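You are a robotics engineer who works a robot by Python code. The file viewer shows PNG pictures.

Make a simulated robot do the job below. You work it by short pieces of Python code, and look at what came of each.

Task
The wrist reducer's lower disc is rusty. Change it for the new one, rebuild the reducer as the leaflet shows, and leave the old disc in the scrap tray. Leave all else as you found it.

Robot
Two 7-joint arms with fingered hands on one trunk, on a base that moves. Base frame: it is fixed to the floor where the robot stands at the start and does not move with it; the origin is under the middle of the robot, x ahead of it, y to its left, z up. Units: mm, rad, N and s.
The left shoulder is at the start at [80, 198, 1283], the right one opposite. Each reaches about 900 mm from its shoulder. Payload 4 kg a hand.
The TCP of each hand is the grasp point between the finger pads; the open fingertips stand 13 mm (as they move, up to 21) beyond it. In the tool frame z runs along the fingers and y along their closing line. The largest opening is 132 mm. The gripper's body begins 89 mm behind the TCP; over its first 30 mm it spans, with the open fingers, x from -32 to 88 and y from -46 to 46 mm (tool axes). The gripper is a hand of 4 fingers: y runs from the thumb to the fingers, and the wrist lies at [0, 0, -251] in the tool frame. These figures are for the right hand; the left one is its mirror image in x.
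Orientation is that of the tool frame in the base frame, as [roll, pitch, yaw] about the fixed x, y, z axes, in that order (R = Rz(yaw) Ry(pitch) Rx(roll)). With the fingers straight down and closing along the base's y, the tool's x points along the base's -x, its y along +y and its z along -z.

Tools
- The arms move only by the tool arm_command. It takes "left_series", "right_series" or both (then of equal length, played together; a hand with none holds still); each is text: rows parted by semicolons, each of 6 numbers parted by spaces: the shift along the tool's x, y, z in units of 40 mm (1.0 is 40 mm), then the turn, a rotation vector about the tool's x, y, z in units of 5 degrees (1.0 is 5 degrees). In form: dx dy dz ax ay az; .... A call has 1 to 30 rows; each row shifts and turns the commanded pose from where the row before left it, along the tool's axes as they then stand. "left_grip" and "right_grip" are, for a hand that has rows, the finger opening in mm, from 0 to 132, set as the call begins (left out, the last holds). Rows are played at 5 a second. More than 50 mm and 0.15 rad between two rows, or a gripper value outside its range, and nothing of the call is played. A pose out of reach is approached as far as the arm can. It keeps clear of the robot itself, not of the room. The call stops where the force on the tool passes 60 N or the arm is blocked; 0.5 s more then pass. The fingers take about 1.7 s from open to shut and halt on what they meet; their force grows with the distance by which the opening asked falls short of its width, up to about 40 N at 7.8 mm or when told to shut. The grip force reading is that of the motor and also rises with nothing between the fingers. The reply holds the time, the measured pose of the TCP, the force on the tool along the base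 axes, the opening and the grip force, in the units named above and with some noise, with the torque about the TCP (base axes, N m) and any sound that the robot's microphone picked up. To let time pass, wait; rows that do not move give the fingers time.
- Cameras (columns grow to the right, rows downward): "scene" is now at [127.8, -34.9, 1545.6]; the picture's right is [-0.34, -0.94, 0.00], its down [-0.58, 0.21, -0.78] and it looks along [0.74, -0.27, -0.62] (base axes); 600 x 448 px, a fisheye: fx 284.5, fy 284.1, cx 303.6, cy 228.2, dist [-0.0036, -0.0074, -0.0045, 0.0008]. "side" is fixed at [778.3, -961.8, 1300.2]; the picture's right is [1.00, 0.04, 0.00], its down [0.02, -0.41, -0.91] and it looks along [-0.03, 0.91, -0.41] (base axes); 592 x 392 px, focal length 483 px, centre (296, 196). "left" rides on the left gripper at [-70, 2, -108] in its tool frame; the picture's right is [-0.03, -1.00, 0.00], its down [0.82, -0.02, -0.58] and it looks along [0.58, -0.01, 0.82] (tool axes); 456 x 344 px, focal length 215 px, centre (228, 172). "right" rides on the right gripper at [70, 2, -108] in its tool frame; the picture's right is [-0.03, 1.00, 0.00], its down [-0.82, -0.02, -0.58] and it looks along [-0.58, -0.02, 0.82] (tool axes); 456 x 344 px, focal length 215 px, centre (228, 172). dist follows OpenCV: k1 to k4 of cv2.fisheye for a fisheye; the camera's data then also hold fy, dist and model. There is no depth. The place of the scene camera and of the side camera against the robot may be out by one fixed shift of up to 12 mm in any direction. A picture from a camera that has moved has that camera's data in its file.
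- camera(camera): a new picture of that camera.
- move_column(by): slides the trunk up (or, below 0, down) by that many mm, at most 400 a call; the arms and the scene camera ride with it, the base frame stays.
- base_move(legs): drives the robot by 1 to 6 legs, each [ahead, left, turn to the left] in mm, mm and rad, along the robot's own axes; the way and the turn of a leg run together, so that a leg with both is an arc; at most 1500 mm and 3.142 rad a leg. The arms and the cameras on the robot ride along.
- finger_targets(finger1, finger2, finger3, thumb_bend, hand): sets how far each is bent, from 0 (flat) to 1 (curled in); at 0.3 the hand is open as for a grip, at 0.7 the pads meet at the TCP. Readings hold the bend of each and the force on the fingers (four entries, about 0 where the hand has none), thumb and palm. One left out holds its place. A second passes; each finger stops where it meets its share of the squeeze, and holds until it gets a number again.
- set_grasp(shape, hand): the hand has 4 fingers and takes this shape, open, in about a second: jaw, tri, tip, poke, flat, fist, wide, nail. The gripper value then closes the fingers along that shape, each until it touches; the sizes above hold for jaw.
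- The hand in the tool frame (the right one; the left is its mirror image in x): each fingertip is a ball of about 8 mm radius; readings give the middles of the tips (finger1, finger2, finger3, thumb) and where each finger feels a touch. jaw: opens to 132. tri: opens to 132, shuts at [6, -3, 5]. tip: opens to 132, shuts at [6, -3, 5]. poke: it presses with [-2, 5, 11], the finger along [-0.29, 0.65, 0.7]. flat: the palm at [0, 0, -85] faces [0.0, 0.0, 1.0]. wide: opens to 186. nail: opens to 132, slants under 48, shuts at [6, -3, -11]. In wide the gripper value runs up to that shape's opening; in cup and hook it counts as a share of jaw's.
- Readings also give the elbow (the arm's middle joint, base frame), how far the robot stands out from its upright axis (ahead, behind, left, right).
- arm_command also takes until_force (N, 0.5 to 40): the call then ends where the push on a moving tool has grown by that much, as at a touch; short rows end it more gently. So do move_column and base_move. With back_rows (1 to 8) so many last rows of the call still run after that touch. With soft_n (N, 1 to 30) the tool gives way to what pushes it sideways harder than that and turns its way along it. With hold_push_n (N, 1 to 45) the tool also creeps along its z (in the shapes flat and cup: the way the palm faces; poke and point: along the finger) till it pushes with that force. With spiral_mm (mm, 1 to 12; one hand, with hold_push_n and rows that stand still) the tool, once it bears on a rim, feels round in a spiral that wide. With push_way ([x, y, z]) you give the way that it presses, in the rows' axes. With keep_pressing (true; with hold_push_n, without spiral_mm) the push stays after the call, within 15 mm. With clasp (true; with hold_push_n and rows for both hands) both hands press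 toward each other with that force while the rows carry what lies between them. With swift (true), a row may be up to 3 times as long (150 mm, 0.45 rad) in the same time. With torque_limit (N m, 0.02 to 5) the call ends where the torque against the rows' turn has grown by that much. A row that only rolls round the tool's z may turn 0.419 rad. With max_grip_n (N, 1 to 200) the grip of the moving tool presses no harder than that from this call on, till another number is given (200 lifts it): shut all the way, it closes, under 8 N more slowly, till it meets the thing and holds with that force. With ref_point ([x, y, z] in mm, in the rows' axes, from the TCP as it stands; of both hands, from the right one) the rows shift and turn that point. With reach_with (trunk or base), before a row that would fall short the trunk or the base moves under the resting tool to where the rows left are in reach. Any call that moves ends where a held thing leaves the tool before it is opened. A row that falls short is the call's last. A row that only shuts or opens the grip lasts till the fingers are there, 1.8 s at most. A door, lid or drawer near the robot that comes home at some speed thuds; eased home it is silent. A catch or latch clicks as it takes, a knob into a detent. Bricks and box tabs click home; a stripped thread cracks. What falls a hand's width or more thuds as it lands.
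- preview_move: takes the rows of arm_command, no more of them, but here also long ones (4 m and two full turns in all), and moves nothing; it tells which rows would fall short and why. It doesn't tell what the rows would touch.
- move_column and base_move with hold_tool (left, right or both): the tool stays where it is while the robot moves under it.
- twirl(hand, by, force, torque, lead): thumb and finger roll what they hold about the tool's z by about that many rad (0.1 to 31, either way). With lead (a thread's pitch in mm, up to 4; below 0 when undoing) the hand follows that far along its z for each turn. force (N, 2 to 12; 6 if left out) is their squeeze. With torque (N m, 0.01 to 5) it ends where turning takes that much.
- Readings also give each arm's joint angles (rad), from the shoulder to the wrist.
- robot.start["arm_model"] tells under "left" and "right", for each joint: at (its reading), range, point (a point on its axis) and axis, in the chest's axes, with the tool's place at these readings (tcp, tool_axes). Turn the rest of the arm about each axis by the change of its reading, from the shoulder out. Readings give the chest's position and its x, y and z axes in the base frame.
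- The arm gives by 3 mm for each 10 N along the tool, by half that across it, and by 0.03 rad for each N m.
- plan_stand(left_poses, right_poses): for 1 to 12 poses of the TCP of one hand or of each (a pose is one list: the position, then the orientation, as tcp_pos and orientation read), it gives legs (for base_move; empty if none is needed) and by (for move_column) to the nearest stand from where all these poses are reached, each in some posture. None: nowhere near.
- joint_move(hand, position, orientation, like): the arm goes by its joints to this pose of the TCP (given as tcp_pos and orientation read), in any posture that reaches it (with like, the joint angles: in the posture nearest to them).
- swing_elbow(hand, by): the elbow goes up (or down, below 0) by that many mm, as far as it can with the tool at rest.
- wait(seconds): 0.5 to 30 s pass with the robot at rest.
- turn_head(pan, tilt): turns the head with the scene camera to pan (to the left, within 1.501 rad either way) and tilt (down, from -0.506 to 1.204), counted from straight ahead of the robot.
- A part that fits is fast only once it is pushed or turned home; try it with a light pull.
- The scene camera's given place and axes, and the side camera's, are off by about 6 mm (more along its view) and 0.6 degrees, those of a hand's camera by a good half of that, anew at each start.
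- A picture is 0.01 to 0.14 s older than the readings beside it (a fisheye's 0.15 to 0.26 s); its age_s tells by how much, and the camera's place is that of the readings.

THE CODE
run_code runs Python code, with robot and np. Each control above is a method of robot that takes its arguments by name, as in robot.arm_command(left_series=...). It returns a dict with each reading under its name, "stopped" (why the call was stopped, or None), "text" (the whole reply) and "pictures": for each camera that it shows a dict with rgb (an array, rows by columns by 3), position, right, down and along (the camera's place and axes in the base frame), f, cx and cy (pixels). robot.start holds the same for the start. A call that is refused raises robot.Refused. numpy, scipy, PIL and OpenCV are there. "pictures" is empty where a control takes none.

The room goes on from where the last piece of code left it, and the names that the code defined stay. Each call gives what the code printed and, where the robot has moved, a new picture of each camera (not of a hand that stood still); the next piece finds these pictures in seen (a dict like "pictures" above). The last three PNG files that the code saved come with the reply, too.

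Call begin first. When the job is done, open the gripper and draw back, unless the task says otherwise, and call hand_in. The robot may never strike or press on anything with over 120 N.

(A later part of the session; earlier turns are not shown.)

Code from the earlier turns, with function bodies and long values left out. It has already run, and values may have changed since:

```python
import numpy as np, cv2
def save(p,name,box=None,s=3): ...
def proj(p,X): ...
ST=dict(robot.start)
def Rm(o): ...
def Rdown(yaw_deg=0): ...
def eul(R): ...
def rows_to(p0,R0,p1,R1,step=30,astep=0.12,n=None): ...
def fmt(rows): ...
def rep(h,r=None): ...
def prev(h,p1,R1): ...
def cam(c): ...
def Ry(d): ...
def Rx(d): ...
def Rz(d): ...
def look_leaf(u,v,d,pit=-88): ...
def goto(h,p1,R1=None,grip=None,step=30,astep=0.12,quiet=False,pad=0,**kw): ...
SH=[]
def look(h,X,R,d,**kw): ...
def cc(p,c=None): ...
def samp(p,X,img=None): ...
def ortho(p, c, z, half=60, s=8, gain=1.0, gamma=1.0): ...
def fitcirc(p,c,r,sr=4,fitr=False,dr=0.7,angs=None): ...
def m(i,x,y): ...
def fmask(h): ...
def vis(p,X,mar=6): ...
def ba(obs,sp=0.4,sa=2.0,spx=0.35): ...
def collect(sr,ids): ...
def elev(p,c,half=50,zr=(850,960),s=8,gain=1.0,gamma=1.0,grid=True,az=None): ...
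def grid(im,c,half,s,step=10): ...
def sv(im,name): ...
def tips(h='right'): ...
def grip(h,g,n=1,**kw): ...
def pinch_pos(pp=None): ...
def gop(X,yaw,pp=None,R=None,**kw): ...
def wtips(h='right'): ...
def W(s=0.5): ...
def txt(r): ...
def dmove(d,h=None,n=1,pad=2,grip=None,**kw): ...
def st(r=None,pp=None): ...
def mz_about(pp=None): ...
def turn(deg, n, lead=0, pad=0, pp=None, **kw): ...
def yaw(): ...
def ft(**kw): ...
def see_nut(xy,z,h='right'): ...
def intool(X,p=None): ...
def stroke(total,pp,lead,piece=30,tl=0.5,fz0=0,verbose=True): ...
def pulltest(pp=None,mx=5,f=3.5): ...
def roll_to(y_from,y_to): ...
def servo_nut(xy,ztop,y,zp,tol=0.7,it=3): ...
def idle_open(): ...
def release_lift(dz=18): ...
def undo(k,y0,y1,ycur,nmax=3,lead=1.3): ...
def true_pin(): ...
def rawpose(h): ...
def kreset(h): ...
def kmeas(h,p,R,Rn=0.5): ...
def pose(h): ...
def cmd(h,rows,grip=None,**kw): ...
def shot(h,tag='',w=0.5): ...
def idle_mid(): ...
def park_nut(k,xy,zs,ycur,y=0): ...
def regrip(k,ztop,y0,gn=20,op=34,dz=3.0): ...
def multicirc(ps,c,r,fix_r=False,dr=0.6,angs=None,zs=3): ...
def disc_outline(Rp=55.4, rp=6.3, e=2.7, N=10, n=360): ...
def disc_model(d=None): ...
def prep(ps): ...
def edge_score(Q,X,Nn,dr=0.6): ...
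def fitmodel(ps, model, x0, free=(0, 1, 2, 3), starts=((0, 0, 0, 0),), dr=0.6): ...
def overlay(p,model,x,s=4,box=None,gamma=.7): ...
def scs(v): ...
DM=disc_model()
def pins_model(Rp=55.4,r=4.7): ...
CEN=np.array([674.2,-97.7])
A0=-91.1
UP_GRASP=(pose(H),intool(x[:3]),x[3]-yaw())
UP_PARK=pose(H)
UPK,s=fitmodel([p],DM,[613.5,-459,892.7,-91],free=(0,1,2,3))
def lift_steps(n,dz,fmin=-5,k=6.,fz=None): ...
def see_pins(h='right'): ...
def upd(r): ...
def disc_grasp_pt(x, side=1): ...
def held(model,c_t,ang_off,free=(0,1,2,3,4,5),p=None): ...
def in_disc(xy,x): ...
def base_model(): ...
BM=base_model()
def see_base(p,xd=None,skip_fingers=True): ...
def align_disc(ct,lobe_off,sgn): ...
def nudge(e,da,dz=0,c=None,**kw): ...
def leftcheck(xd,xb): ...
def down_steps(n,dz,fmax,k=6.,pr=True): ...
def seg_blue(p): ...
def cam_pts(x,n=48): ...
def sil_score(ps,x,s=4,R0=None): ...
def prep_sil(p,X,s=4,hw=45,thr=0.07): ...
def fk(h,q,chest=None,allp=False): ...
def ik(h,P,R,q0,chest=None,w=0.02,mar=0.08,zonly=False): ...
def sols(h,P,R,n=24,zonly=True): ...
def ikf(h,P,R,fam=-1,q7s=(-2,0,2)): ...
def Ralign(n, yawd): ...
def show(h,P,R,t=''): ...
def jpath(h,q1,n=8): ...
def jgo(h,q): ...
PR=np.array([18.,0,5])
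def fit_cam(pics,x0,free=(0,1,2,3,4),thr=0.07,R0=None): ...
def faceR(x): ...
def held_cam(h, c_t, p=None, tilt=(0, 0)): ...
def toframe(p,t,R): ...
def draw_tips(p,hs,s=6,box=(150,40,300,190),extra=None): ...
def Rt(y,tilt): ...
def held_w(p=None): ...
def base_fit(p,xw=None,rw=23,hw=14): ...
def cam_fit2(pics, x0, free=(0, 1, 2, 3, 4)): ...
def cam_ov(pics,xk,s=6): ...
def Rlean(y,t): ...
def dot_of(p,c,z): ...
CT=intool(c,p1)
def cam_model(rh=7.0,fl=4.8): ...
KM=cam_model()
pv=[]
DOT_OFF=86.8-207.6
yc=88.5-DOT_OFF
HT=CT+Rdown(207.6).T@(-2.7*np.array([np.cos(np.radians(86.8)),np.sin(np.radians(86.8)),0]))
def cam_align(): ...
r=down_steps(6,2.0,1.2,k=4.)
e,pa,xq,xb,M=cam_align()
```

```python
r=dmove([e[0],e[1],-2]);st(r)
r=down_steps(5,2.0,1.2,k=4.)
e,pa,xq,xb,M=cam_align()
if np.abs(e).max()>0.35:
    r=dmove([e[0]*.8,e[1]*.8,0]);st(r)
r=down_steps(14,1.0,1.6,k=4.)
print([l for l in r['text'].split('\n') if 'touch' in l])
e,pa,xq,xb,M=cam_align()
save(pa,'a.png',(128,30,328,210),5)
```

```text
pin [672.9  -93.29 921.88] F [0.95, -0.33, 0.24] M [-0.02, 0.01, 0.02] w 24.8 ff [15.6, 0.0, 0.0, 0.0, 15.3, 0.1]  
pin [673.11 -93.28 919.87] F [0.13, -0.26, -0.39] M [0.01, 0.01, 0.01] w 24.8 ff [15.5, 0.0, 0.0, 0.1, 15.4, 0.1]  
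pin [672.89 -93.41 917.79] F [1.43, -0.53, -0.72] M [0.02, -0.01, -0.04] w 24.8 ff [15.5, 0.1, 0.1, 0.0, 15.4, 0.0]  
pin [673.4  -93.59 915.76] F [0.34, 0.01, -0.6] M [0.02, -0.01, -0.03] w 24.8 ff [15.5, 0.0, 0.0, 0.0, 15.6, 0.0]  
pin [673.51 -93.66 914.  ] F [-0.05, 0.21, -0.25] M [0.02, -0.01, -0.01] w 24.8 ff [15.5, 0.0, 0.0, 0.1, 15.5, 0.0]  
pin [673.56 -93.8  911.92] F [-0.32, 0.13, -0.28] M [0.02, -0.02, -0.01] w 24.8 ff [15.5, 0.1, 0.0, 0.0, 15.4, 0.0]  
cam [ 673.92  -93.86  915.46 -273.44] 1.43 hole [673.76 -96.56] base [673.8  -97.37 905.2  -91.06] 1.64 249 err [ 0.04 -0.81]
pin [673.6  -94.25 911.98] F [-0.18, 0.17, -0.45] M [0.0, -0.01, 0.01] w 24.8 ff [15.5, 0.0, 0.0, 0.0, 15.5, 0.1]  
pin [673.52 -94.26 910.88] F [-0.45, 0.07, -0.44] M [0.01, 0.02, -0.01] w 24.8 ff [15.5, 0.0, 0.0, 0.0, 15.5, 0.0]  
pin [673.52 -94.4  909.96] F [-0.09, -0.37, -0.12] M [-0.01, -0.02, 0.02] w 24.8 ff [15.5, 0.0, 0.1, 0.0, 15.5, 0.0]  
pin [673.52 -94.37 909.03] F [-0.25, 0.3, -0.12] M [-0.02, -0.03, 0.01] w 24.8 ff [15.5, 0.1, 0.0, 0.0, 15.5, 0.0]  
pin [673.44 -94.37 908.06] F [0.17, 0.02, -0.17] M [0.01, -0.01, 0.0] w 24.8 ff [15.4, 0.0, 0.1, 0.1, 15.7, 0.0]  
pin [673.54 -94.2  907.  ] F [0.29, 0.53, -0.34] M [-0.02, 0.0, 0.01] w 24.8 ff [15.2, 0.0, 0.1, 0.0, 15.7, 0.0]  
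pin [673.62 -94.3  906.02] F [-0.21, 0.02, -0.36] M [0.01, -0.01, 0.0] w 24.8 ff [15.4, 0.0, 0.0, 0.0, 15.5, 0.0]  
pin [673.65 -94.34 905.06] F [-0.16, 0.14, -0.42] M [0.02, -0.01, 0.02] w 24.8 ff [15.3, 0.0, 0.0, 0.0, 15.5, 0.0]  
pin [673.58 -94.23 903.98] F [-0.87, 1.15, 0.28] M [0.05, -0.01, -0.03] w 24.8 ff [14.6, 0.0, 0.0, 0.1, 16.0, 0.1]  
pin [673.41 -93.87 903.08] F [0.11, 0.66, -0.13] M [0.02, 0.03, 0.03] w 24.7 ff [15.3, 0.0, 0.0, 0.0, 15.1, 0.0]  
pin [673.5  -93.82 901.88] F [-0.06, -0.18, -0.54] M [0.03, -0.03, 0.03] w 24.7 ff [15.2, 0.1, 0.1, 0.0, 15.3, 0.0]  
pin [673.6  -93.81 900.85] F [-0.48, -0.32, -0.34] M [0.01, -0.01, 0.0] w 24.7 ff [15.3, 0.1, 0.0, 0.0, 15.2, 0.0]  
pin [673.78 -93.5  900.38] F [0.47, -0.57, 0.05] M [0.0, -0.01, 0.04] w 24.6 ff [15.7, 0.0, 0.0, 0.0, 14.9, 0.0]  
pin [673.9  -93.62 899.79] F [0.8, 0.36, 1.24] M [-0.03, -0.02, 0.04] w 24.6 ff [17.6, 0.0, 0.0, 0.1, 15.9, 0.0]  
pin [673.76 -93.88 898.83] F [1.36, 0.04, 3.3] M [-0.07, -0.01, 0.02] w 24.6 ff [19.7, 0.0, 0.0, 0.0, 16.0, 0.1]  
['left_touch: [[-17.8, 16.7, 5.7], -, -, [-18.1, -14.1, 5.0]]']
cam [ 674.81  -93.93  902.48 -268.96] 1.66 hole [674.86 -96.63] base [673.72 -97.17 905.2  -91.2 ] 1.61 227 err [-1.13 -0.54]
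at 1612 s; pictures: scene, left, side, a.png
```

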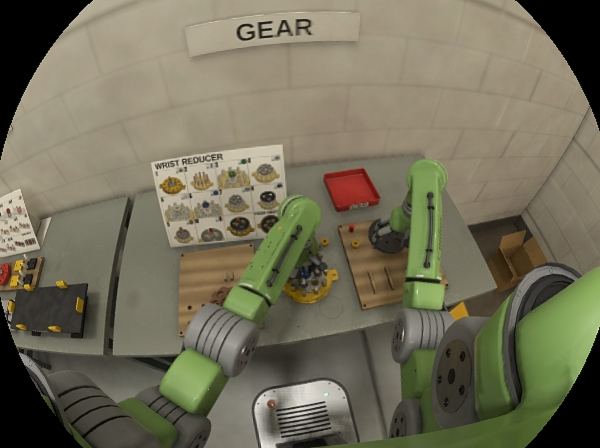

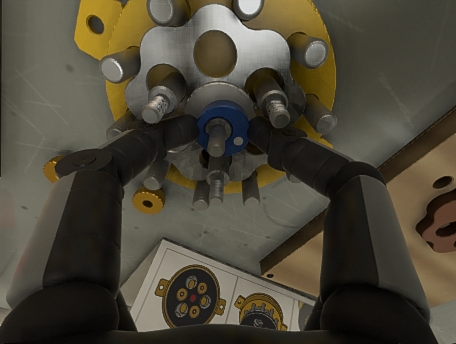

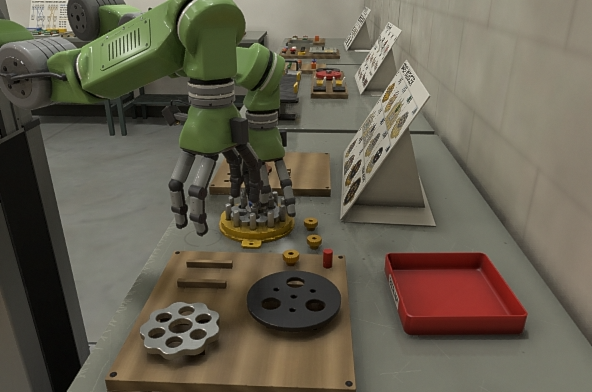

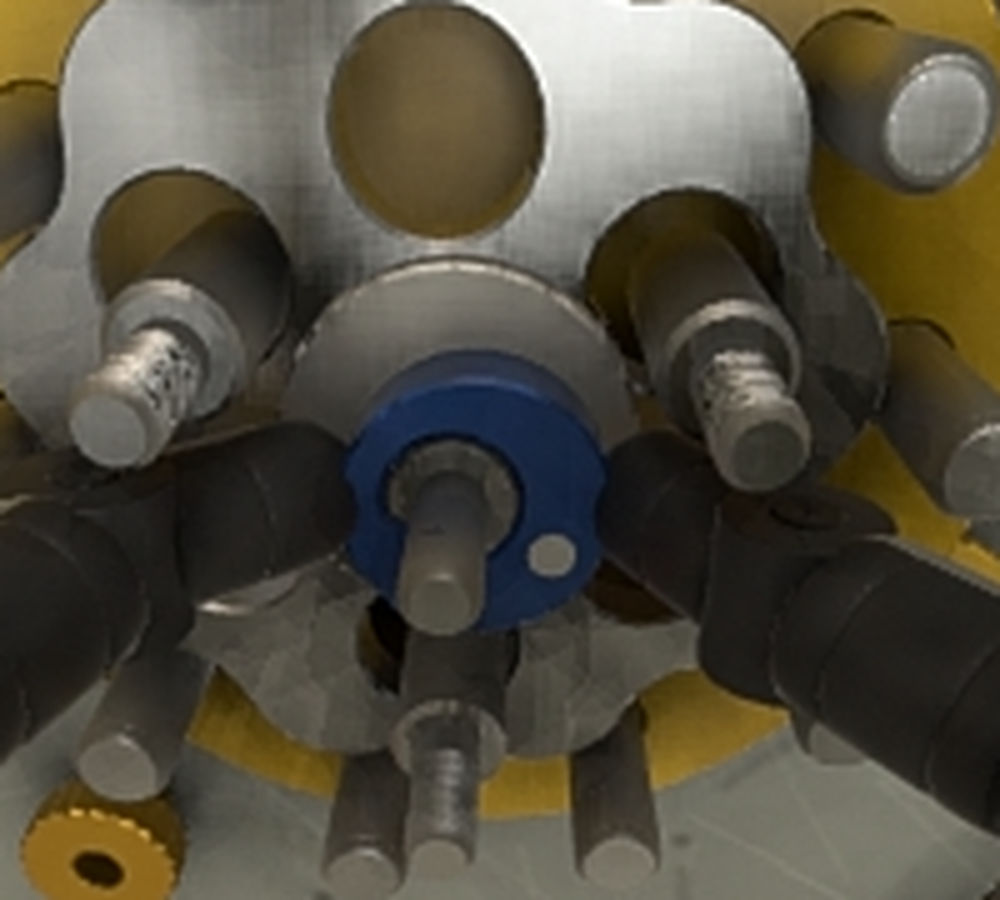

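```python
r=dmove([0,0,1.2]);st(r)
r=ft(finger1=0.588,thumb_bend=0.583);r=W();st(r);print(tips('left'))
pa=shot('left');save(pa,'a.png',(128,30,328,210),5)
r=dmove([0,0,8],n=4,pad=1,until_force=4);st(r)
r=dmove([0,0,36],n=8,pad=1,until_force=4);st(r)
pv=[shot('left')]
r=gop([700,-97,945],180,grip=80,quiet=True,pad=2);pv.append(shot('left'))
r=gop([660,-80,945],250,quiet=True,pad=2);pv.append(shot('left'))
r=gop([650,-97,945],180,quiet=True,pad=2);pv.append(shot('left'))
print('cam',fitmodel(pv,KM,[673.7,-93.8,900.5,89],dr=.5),multicirc(pv,[673.7,-93.8,900.5],14.9))
print('washer',multicirc(pv,[673.5,-96.5,890.5],21.2))
print('base',fitmodel(pv,BM,[673.5,-96.5,905.2,A0]))
sv(ortho(pv[1],CEN,900,half=70,s=6,gamma=.8),'b.png')
```

```text
pin [673.34 -94.18 899.48] F [2.06, -0.87, -0.21] M [-0.05, -0.02, 0.04] w 24.6 ff [17.5, 0.0, 0.1, 0.0, 15.1, 0.0]  
pin [673.34 -94.18 899.48] F [0.1, -0.14, 0.01] M [0.0, -0.02, 0.01] w 39.5 ff [0.0, 0.0, 0.0, 0.0, 0.0, 0.1]  
[[-18.2  28.    5.2]
 [ 18.   84.5  -0.5]
 [ 18.  -85.2   0.7]
 [-18.3 -26.5   4.5]]
pin [673.42 -94.21 907.37] F [-0.4, -0.9, 0.2] M [0.01, 0.02, -0.01] w 39.5 ff [0.1, 0.0, 0.0, 0.0, 0.1, 0.0]  
pin [672.78 -93.91 943.09] F [-0.7, -0.2, -0.6] M [0.01, 0.02, -0.01] w 39.5 ff [0.1, 0.0, 0.0, 0.0, 0.1, 0.0]  
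cam (array([674.04, -94.04, 902.23,  90.79,   0.  ,   0.  ]), np.float64(1.48)) (array([673.51, -93.76, 902.64,  14.92]), np.float64(1.5))
washer (array([672.87, -97.28, 894.88,  20.65]), np.float64(1.67))
base (array([673.2 , -97.41, 906.39, -91.09,   0.  ,   0.  ]), np.float64(1.37))
at 1628 s; pictures: scene, left, side, a.png, b.png
```

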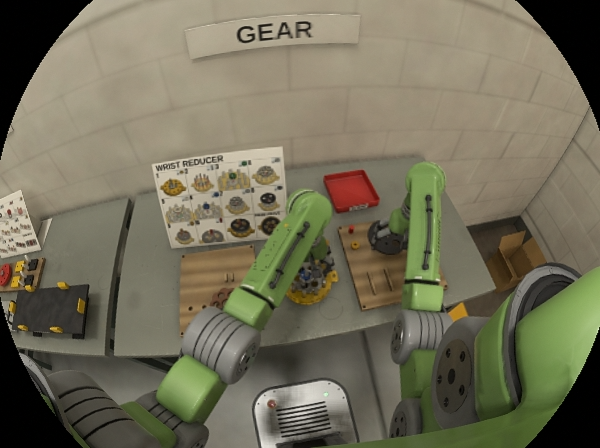

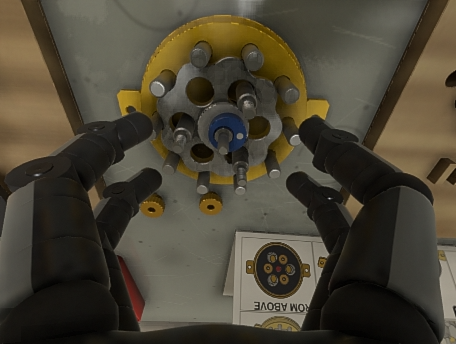

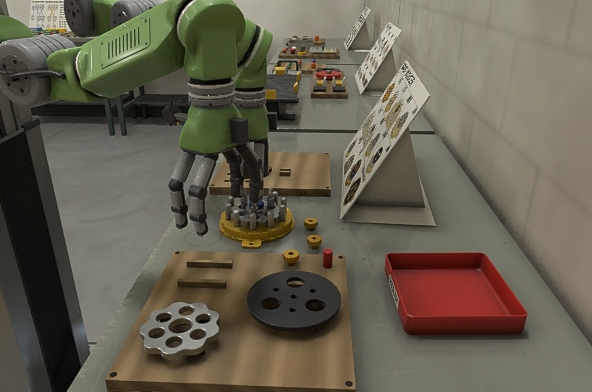

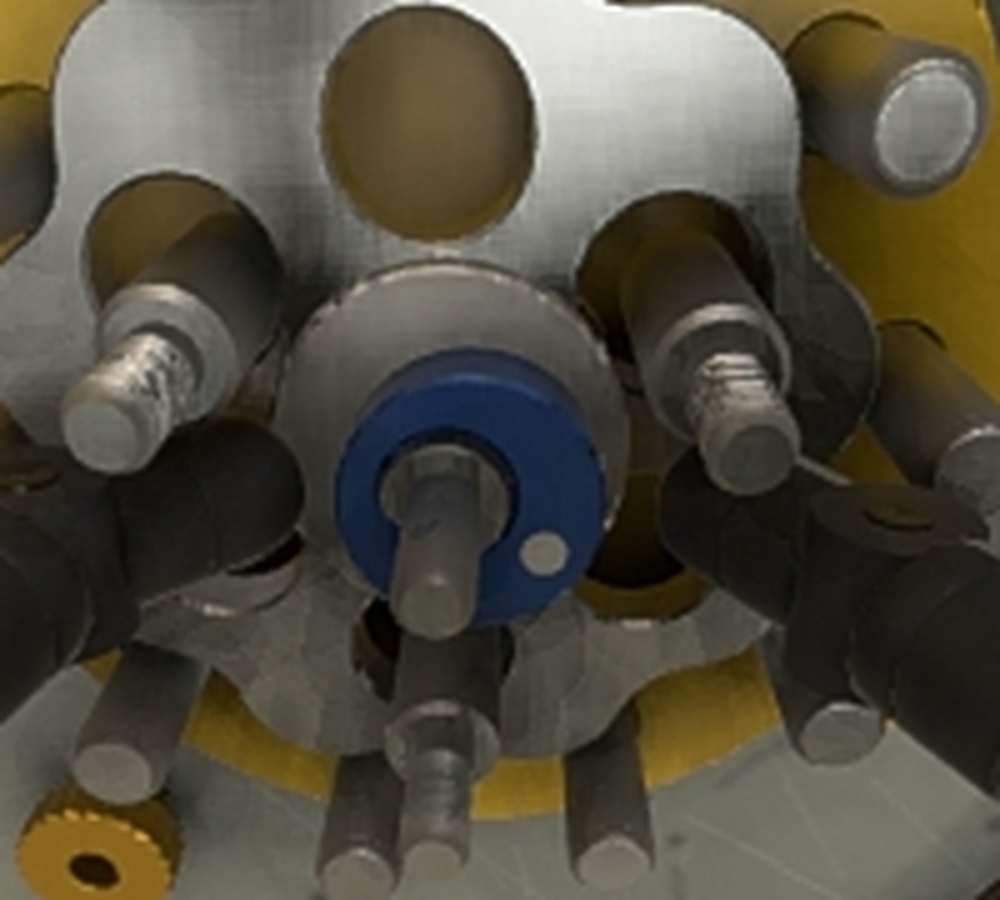

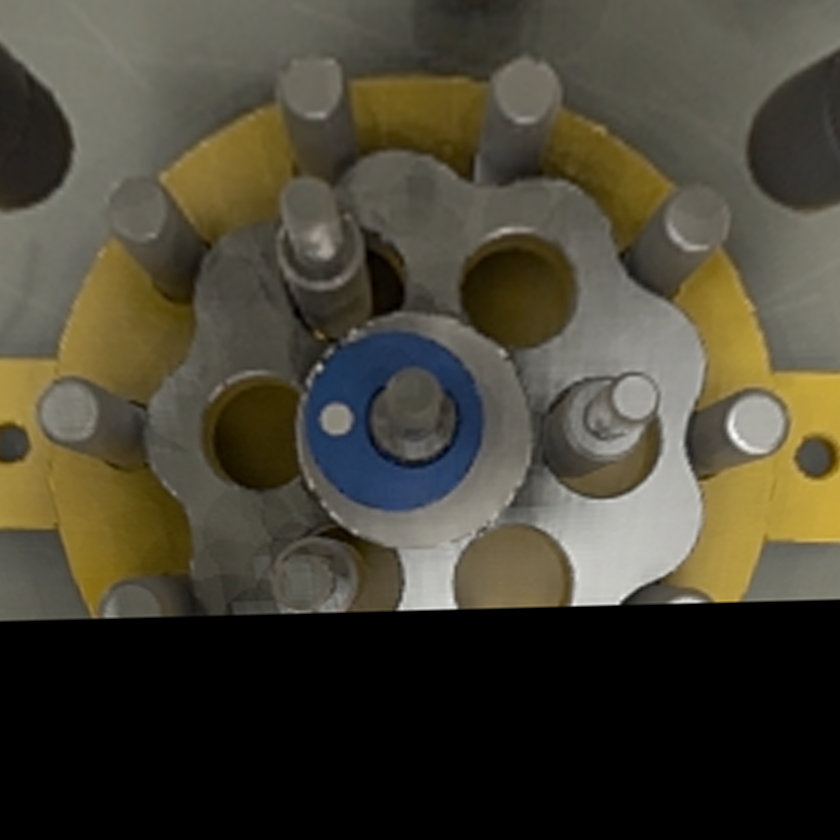

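```python
Robs=Rz(90)@Ry(28)@Rdown()
r=goto('left',[680,0,975],Rdown(150),quiet=True,grip=132)
r=goto('left',[674,45,935],Robs,quiet=True,pad=2)
pn=shot('left')
c_=[(i,p) for i,p in enumerate(SH) if p['h']=='left' and np.linalg.norm(p['tcp']-[674,45,935])<40]
print([(i,p['tcp'].round()) for i,p in c_])
def blue_px(p):
    u,v=proj(cc(p),[674,-95,898])[0].astype(int);return (seg_blue(p)[v-15:v+15,u-15:u+15]>0.07).sum()
print([(i,blue_px(p)) for i,p in c_])
old=[p for i,p in c_[:-1] if blue_px(p)>50]
sel=old[:1]+old[-2:]+[pn]
sv(np.hstack([elev(p,CEN,half=30,zr=(870,935),s=7,gamma=.7) for p in sel]),'a.png')
sv(elev(pn,CEN,half=70,zr=(860,940),s=7,gamma=.7),'b.png')
```

```text
[(32, array([674.,  30., 951.])), (34, array([674.,  30., 951.])), (36, array([673.,  29., 951.])), (38, array([673.,  29., 951.])), (40, array([673.,  29., 951.])), (42, array([673.,  29., 951.])), (43, array([673.,  29., 951.])), (48, array([673.,  30., 952.])), (50, array([674.,  29., 952.])), (52, array([674.,  30., 952.])), (54, array([675.,  54., 951.])), (57, array([674.,  52., 952.])), (60, array([675.,  53., 951.])), (63, array([675.,  54., 951.])), (64, array([675.,  54., 951.])), (75, array([675.,  53., 951.])), (107, array([675.,  53., 951.])), (128, array([675.,  53., 951.])), (145, array([675.,  53., 951.])), (169, array([675.,  53., 951.])), (178, array([675.,  53., 951.])), (181, array([675.,  53., 951.])), (193, array([674.,  50., 945.])), (196, array([674.,  50., 945.])), (198, array([674.,  50., 946.])), (211, array([675.,  46., 936.])), (213, array([675.,  45., 936.])), (216, array([675.,  45., 936.])), (218, array([675.,  45., 936.])), (220, array([675.,  45., 936.])), (222, array([675.,  45., 936.])), (229, array([675.,  45., 936.])), (232, array([675.,  45., 936.])), (235, array([675.,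  45., 936.])), (247, array([674.,  45., 936.])), (253, array([674.,  45., 936.])), (256, array([674.,  45., 936.])), (258, array([674.,  45., 936.])), (260, array([674.,  45., 936.])), (358, array([674.,  46., 935.]))]
[(32, np.int64(8)), (34, np.int64(5)), (36, np.int64(9)), (38, np.int64(10)), (40, np.int64(9)), (42, np.int64(7)), (43, np.int64(2)), (48, np.int64(1)), (50, np.int64(5)), (52, np.int64(10)), (54, np.int64(0)), (57, np.int64(5)), (60, np.int64(0)), (63, np.int64(0)), (64, np.int64(0)), (75, np.int64(0)), (107, np.int64(0)), (128, np.int64(0)), (145, np.int64(0)), (169, np.int64(0)), (178, np.int64(0)), (181, np.int64(0)), (193, np.int64(63)), (196, np.int64(35)), (198, np.int64(0)), (211, np.int64(226)), (213, np.int64(176)), (216, np.int64(188)), (218, np.int64(198)), (220, np.int64(0)), (222, np.int64(92)), (229, np.int64(0)), (232, np.int64(0)), (235, np.int64(0)), (247, np.int64(0)), (253, np.int64(0)), (256, np.int64(0)), (258, np.int64(0)), (260, np.int64(0)), (358, np.int64(262))]
at 1632 s; pictures: scene, left, side, a.png, b.png
```

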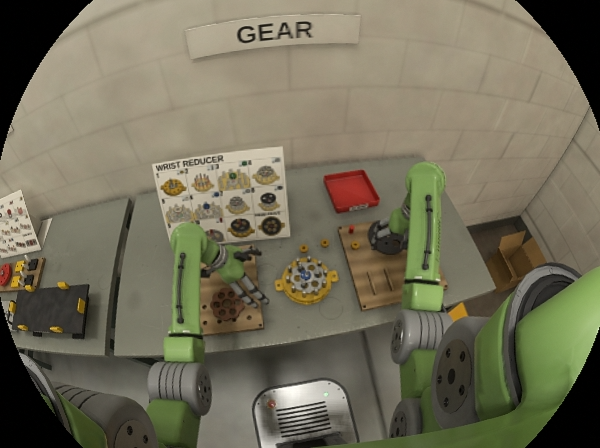

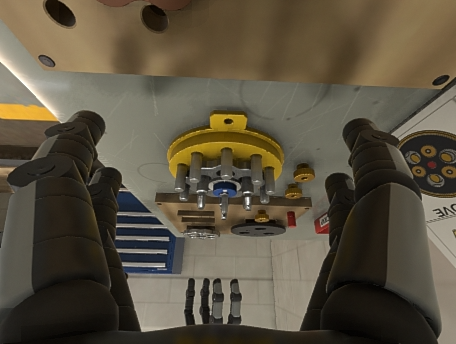

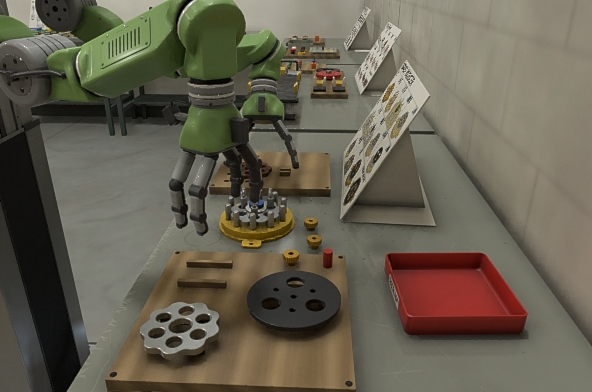

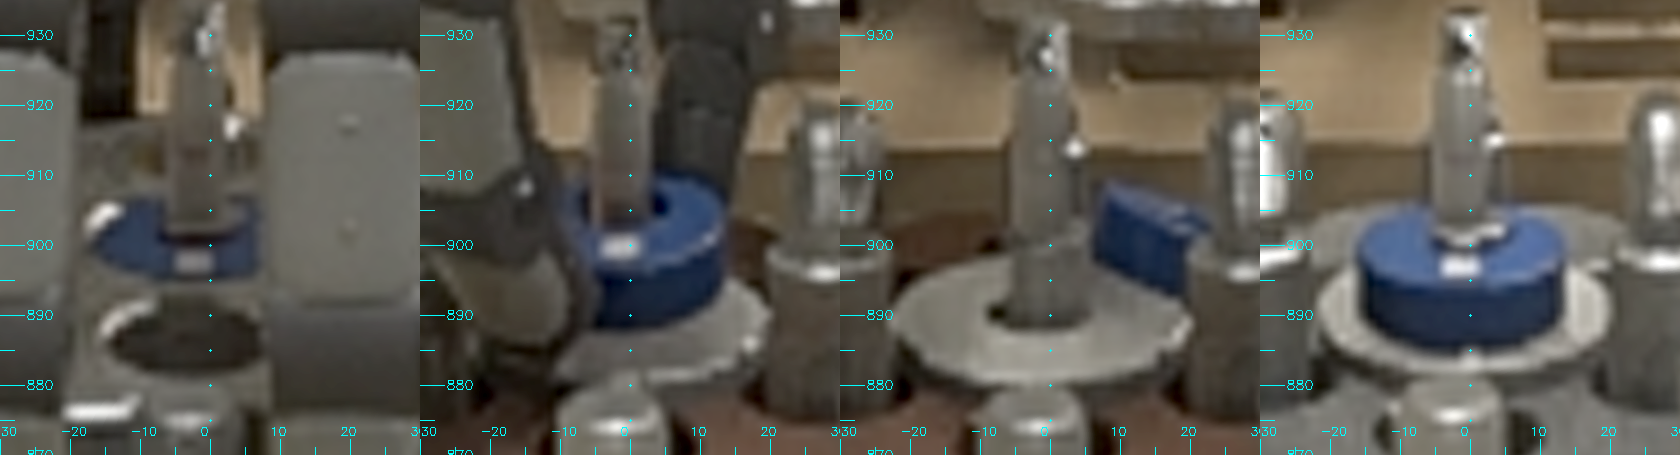

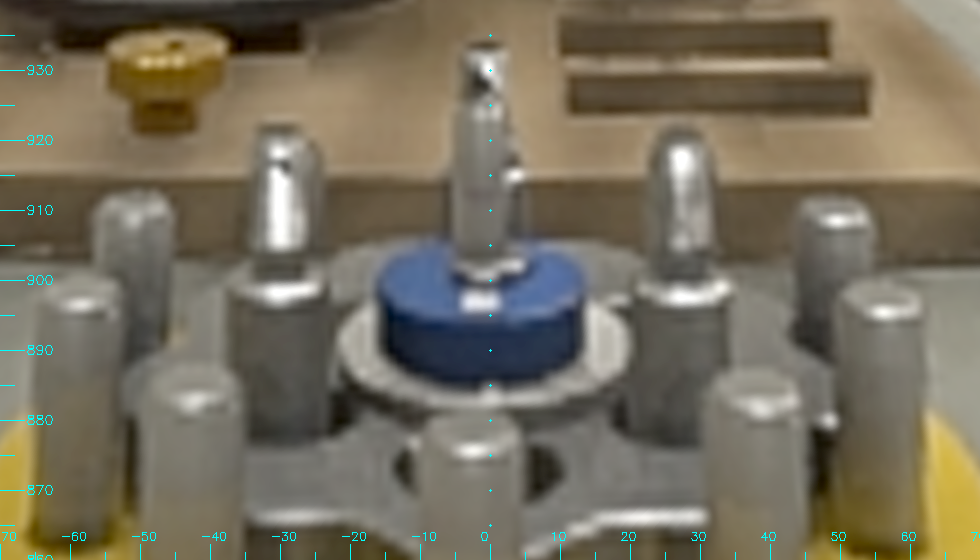

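```python
H='right';PP=np.array([0.,0,5])
r=goto('right',[650,-260,1020],Rdown(0),quiet=True);W();kreset('right')
q0=np.array(ST['right_joint angles']);print(q0)
q1,e_,a_=ik('right',np.array([650,-260,1020.]),Rdown(0),np.r_[q0[:4],1.85,2.8,0.2],w=0.004,mar=0.03);print(q1,e_,a_)
path=jpath('right',q1,n=7)
for q in path: print(q.round(2),fk('right',q)[0].round())
assert min(fk('right',q)[0][2] for q in path)>1000
for q in path:
    r=jgo('right',q)
    if r['stopped'] or np.abs(np.array(ST['right_joint angles'])-q)[4:6].max()>0.5:break
W();kreset('left');kreset('right');print(ST['chest position'])
```

```text
[ 0.17 -0.48  1.4   1.06  1.07 -2.61 -0.67]
[ 0.17 -0.41  1.27  1.15  1.98  2.72  0.24] 0.00029484540297582503 0.00012535128480773458
[ 0.17 -0.47  1.38  1.07  1.2  -1.85 -0.54] [ 764. -132. 1091.]
[ 0.17 -0.46  1.37  1.09  1.33 -1.09 -0.41] [ 854. -119. 1242.]
[ 0.17 -0.45  1.35  1.1   1.46 -0.33 -0.28] [ 882. -230. 1361.]
[ 0.17 -0.44  1.33  1.11  1.59  0.44 -0.15] [ 848. -387. 1360.]
[ 0.17 -0.43  1.31  1.13  1.72  1.2  -0.02] [ 776. -474. 1239.]
[ 0.17 -0.42  1.29  1.14  1.85  1.96  0.11] [ 701. -424. 1088.]
[ 0.17 -0.41  1.27  1.15  1.98  2.72  0.24] [ 650. -260. 1020.]
[ 0.17 -0.46  1.35  1.1   1.21 -1.86 -0.53] [ 764. -131. 1091.] 
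[ 0.17 -0.46  1.35  1.1   1.34 -1.09 -0.42] [ 854. -119. 1247.] 
[ 0.17 -0.44  1.31  1.15  1.4  -0.33 -0.22] [ 883. -230. 1371.] 
[ 0.17 -0.46  1.35  1.12  1.6   0.43 -0.15] [ 848. -386. 1369.] 
[ 0.17 -0.49  1.38  1.06  1.7   1.17  0.04] [ 775. -474. 1248.] 
[ 0.16 -0.45  1.35  1.12  1.84  1.97  0.1 ] [ 700. -423. 1107.] 
[ 0.17 -0.47  1.39  1.08  2.04  2.64  0.3 ] [ 649. -260. 1028.] 
[203.5, -0.6, 1412.1]
at 1645 s; pictures: scene, right, side
```

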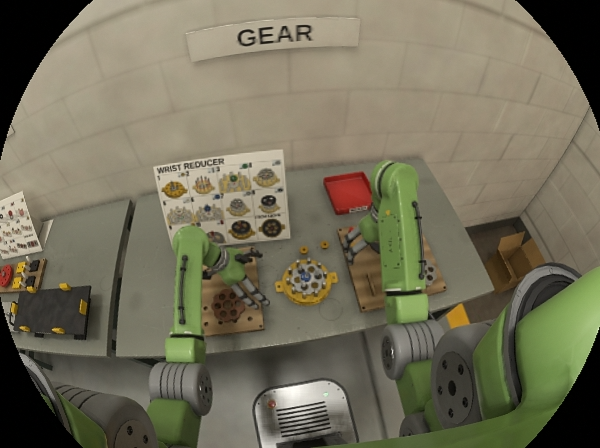

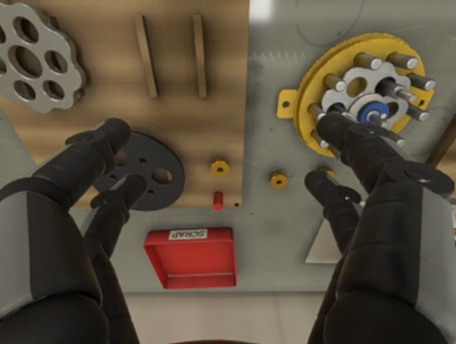

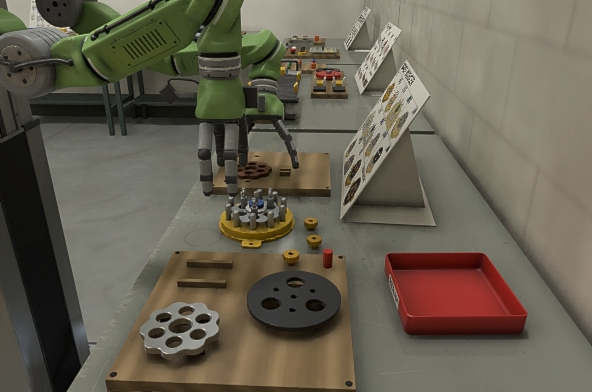

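```python
import linecache
keys=[k for k in linecache.cache if k.startswith('code')];keys.sort(key=lambda k:int(k[4:]))
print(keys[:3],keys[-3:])
src={k:''.join(linecache.cache[k][2]) for k in keys}
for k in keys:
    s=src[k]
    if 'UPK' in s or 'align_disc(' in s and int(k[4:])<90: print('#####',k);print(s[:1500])
```

```text
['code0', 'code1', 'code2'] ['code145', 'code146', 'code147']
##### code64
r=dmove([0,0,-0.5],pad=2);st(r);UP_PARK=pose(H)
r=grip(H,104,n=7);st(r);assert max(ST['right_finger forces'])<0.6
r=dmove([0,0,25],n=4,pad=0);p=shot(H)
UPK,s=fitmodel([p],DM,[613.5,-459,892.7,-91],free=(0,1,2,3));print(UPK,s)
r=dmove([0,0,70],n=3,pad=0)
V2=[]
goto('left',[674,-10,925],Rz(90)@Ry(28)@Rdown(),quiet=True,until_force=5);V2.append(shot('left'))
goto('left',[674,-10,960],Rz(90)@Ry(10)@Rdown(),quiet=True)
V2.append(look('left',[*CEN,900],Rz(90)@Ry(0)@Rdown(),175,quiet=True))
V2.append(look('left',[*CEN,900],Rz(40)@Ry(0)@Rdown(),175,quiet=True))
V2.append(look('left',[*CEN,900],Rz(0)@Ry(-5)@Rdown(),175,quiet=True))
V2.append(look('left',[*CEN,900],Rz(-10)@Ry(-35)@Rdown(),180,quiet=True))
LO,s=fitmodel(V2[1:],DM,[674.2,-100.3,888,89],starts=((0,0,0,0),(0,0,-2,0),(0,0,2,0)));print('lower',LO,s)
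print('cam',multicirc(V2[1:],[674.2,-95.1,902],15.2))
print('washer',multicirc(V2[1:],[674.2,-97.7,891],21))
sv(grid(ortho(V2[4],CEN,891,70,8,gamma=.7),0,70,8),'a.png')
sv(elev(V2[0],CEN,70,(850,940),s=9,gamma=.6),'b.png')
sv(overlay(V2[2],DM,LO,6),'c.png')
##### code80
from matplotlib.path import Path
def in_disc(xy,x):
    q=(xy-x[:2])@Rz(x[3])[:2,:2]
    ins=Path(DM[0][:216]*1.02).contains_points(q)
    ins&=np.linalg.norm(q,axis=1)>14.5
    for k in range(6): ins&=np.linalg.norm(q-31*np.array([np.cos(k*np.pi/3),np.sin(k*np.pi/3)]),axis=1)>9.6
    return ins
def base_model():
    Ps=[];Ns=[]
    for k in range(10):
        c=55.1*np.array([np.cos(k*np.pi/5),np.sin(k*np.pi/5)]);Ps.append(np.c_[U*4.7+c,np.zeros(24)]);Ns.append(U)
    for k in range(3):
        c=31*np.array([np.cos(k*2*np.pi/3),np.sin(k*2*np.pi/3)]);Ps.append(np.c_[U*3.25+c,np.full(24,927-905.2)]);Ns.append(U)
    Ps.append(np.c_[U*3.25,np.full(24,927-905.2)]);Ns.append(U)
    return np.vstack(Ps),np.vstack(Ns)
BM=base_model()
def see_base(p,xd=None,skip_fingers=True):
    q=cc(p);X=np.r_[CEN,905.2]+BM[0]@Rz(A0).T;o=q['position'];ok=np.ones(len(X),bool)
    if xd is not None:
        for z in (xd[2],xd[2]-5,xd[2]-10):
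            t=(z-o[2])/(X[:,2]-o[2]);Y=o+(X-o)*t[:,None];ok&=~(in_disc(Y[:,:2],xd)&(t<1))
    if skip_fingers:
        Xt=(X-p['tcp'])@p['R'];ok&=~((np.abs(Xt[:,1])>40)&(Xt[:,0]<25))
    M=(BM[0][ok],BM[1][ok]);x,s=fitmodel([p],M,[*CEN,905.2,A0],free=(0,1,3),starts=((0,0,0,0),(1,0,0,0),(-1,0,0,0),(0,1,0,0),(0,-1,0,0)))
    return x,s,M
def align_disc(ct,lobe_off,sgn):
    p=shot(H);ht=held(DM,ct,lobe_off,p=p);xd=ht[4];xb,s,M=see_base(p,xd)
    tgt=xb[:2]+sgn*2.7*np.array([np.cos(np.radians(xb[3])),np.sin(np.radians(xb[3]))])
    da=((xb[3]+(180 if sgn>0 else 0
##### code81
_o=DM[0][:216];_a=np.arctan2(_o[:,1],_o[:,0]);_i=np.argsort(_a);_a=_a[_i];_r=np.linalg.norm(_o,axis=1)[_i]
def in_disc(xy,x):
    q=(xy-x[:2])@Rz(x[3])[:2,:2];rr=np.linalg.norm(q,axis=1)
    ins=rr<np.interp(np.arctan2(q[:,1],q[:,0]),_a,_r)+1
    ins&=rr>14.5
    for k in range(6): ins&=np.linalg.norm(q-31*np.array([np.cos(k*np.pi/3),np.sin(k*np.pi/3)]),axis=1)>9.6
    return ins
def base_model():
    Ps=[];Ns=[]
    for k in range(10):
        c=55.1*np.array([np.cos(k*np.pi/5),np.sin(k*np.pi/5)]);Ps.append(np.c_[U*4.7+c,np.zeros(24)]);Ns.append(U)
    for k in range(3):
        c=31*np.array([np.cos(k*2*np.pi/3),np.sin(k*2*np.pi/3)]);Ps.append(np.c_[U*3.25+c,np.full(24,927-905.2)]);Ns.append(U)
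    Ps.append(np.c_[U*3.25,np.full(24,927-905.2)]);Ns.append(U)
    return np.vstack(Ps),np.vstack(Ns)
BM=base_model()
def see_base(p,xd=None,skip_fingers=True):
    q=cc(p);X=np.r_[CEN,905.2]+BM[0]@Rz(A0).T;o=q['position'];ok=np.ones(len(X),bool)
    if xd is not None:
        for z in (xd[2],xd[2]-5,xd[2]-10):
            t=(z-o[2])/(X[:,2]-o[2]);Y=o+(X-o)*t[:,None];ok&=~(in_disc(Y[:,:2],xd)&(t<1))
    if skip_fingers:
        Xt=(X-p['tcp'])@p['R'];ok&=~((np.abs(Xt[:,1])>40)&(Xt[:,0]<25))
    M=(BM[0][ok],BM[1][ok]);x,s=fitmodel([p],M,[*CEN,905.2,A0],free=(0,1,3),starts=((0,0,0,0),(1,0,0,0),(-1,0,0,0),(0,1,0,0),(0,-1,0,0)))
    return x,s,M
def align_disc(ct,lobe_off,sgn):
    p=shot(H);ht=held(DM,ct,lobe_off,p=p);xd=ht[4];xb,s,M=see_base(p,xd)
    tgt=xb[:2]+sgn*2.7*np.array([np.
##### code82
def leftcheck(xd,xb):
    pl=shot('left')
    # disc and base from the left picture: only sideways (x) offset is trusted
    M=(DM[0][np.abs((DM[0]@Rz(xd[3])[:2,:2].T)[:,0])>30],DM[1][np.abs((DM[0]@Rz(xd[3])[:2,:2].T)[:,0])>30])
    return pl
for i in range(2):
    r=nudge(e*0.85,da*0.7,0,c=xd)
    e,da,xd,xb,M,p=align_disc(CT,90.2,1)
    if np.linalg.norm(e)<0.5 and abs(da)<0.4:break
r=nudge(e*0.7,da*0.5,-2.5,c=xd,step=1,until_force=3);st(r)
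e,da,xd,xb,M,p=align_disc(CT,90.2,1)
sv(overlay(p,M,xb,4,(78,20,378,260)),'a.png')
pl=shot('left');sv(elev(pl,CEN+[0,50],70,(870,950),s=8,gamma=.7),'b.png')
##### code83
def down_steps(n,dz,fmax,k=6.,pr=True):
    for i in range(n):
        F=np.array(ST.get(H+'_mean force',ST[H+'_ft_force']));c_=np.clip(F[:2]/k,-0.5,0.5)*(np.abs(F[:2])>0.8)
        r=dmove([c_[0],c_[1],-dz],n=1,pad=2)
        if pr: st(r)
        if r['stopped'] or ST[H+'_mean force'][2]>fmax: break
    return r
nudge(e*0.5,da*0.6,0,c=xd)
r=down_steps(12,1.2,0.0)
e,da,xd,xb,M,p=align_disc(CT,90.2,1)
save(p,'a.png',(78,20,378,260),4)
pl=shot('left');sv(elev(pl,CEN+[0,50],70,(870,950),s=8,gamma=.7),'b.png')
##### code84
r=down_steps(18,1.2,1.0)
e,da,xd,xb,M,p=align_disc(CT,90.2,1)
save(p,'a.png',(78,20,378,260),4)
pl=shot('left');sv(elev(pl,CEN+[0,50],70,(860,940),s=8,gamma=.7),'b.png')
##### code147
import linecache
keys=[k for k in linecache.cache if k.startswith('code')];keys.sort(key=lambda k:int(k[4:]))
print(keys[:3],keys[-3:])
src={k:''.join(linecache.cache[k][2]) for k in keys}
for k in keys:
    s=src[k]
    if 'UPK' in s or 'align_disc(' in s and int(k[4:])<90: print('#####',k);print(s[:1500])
at 1645 s; pictures: none, as the robot has not moved
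```

```python
print(ST['right_shape'],UPK,UP_GRASP[1:],UP_PARK[0])
gop([614,-456,965],-1,grip=106,quiet=True,pad=2);gop([614,-456,918],-1,quiet=True,pad=1)
p=shot(H);x,s=fitmodel([p],DM,UPK,free=(0,1,3));print(x,s,pinch_pos())
gc=disc_grasp_pt(x);gop([*gc,905],x[3]+90,quiet=True,pad=1)
p=shot(H);x,s=fitmodel([p],DM,x,free=(0,1,3));print(x,s,intool(x[:3]),x[3]-yaw())
gc=disc_grasp_pt(x);r=gop([*gc,889.0],x[3]+90,step=2,until_force=3,quiet=True,pad=1);st(r)
p=shot(H);x,s=fitmodel([p],DM,x,free=(0,1,3));print(x,s,intool(x[:3]),x[3]-yaw())
sv(overlay(p,DM,x,4,(78,30,378,270)),'a.png');print(tips())
```

```text
jaw [ 612.28 -459.51  893.14  -90.9     0.      0.  ] (array([-0.39, -3.4 ,  1.53]), np.float64(-89.4970652205902)) [ 613.79 -455.99  893.38]
[ 612.12 -458.75  893.14  -90.99    0.      0.  ] 1.69 [ 614.06 -456.3   918.56]
[ 612.82 -458.72  893.14  -90.95    0.      0.  ] 1.69 [-1.27 -3.   17.06] -89.9830026336448
pin [ 612.39 -455.38  888.7 ] F [-0.7, -0.5, -1.0] M [-0.01, 0.01, -0.03] w 104.2 ff [0.0, 0.0, 0.1, 0.0, 0.0, 0.0]  
[ 613.21 -459.03  893.14  -90.87    0.      0.  ] 1.76 [-0.74 -3.39  0.31] -89.93167225842453
[[ 18.1  61.    5.8]
 [-17.7  60.6   5.6]
 [-17.9 -60.9   6.5]
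 [ 18.2 -60.8   5.1]]
at 1652 s; pictures: scene, right, side, a.png
```

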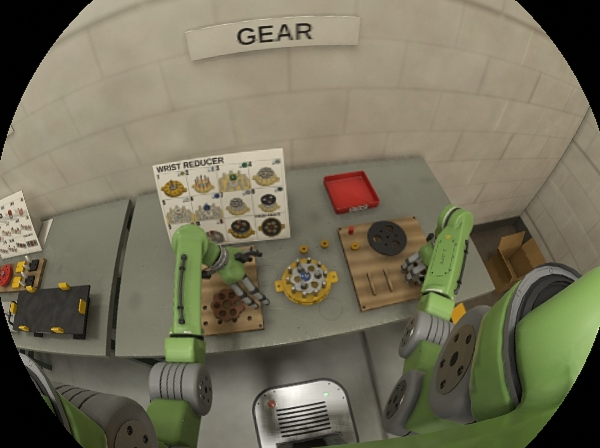

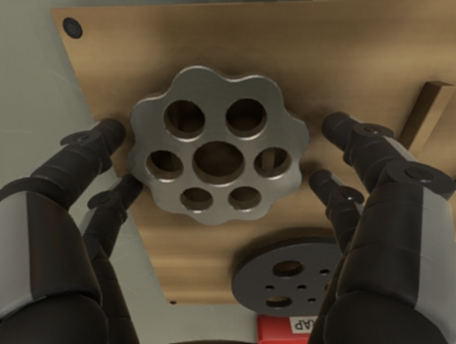

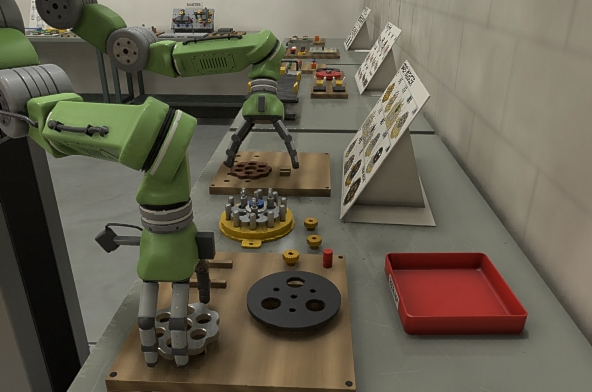

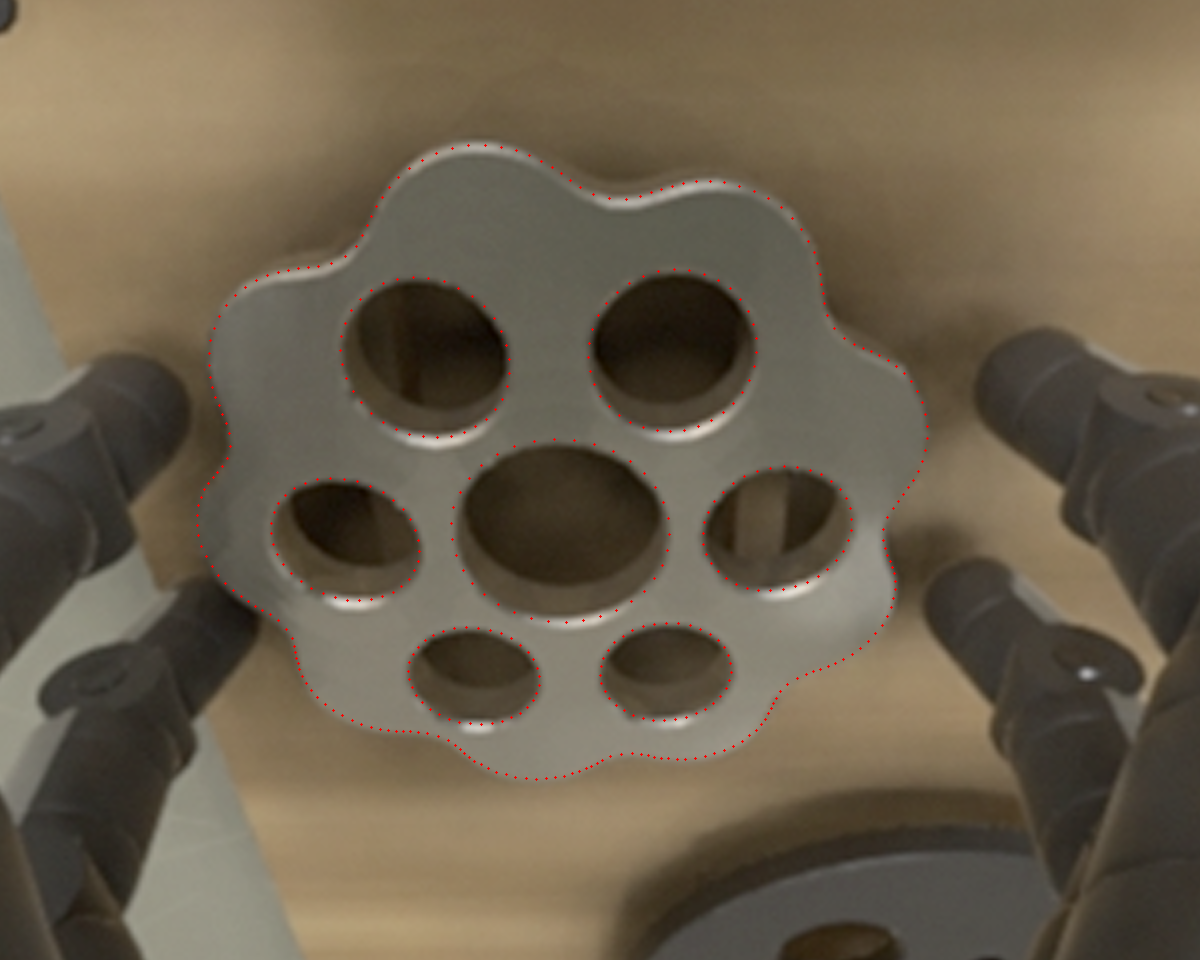

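```python
r=dmove([0.5,0,0],pad=1)
r=grip(H,70,n=7,max_grip_n=18);st(r);print(tips(),r.get('right_touch'))
p=shot(H);x,s=fitmodel([p],DM,x,free=(0,1,3));print(x,s,intool(x[:3]),x[3]-yaw());CTU=intool(x[:3]);LO_=x[3]-yaw()
for i in range(3):
    r=dmove([0,0,1.5],pad=2);st(r)
r=W(1.5);h_=held(DM,CTU,LO_);print(h_[:4],r.get('right_touch'))
r=dmove([0,0,20],n=4,pad=1);st(r)
h_=held(DM,CTU,LO_);print(h_[:4])
sv(overlay(h_[5],DM,h_[4],4,(78,30,378,270)),'a.png')
```

```text
pin [ 613.12 -455.49  888.1 ] F [0.16, 0.61, 0.12] M [-0.01, 0.0, -0.03] w 86.3 ff [15.6, 15.7, 16.6, 0.0, 13.7, 0.0]  
[[ 17.6  49.8   5.7]
 [-17.4  49.9   4.6]
 [-18.4 -52.1   5.4]
 [ 18.7 -52.3   5.8]] [[17.0, 45.8, 5.4], [-16.1, 45.8, 4.7], [-16.9, -47.3, 5.1], [18.3, -47.4, 4.6]]
[ 612.7  -459.09  893.14  -91.17    0.      0.  ] 1.76 [ 0.43 -3.57 -0.09] -90.23583392143321
pin [ 612.32 -456.78  889.99] F [0.02, 0.42, -2.53] M [0.0, -0.02, -0.01] w 86.2 ff [15.2, 15.2, 17.2, 0.0, 13.6, 0.0]  
pin [ 612.9  -456.33  890.45] F [0.14, 0.01, -2.66] M [-0.02, 0.0, 0.03] w 86.2 ff [15.2, 15.4, 17.1, 0.0, 13.6, 0.0]  
pin [ 613.03 -455.89  891.19] F [-0.05, 0.18, -3.08] M [0.03, -0.01, 0.01] w 86.2 ff [15.3, 15.3, 17.2, 0.0, 13.6, 0.1]  
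(array([ 0.36, -3.62,  0.31]), np.float64(-90.23082348857895), array([-0.01, -0.3 ]), np.float64(1.74)) [[17.1, 46.6, 5.9], [-17.9, 45.5, 5.0], [-17.6, -47.0, 4.8], [18.2, -46.5, 4.8]]
pin [ 612.63 -456.1   911.17] F [-0.1, -0.2, -4.3] M [0.0, 0.02, 0.0] w 86.2 ff [15.3, 15.3, 17.0, 0.0, 13.6, 0.1]  
(array([ 0.47, -3.62,  0.26]), np.float64(-90.17986379329811), array([ 0.23, -0.22]), np.float64(1.49))
at 1661 s; pictures: scene, right, side, a.png
```

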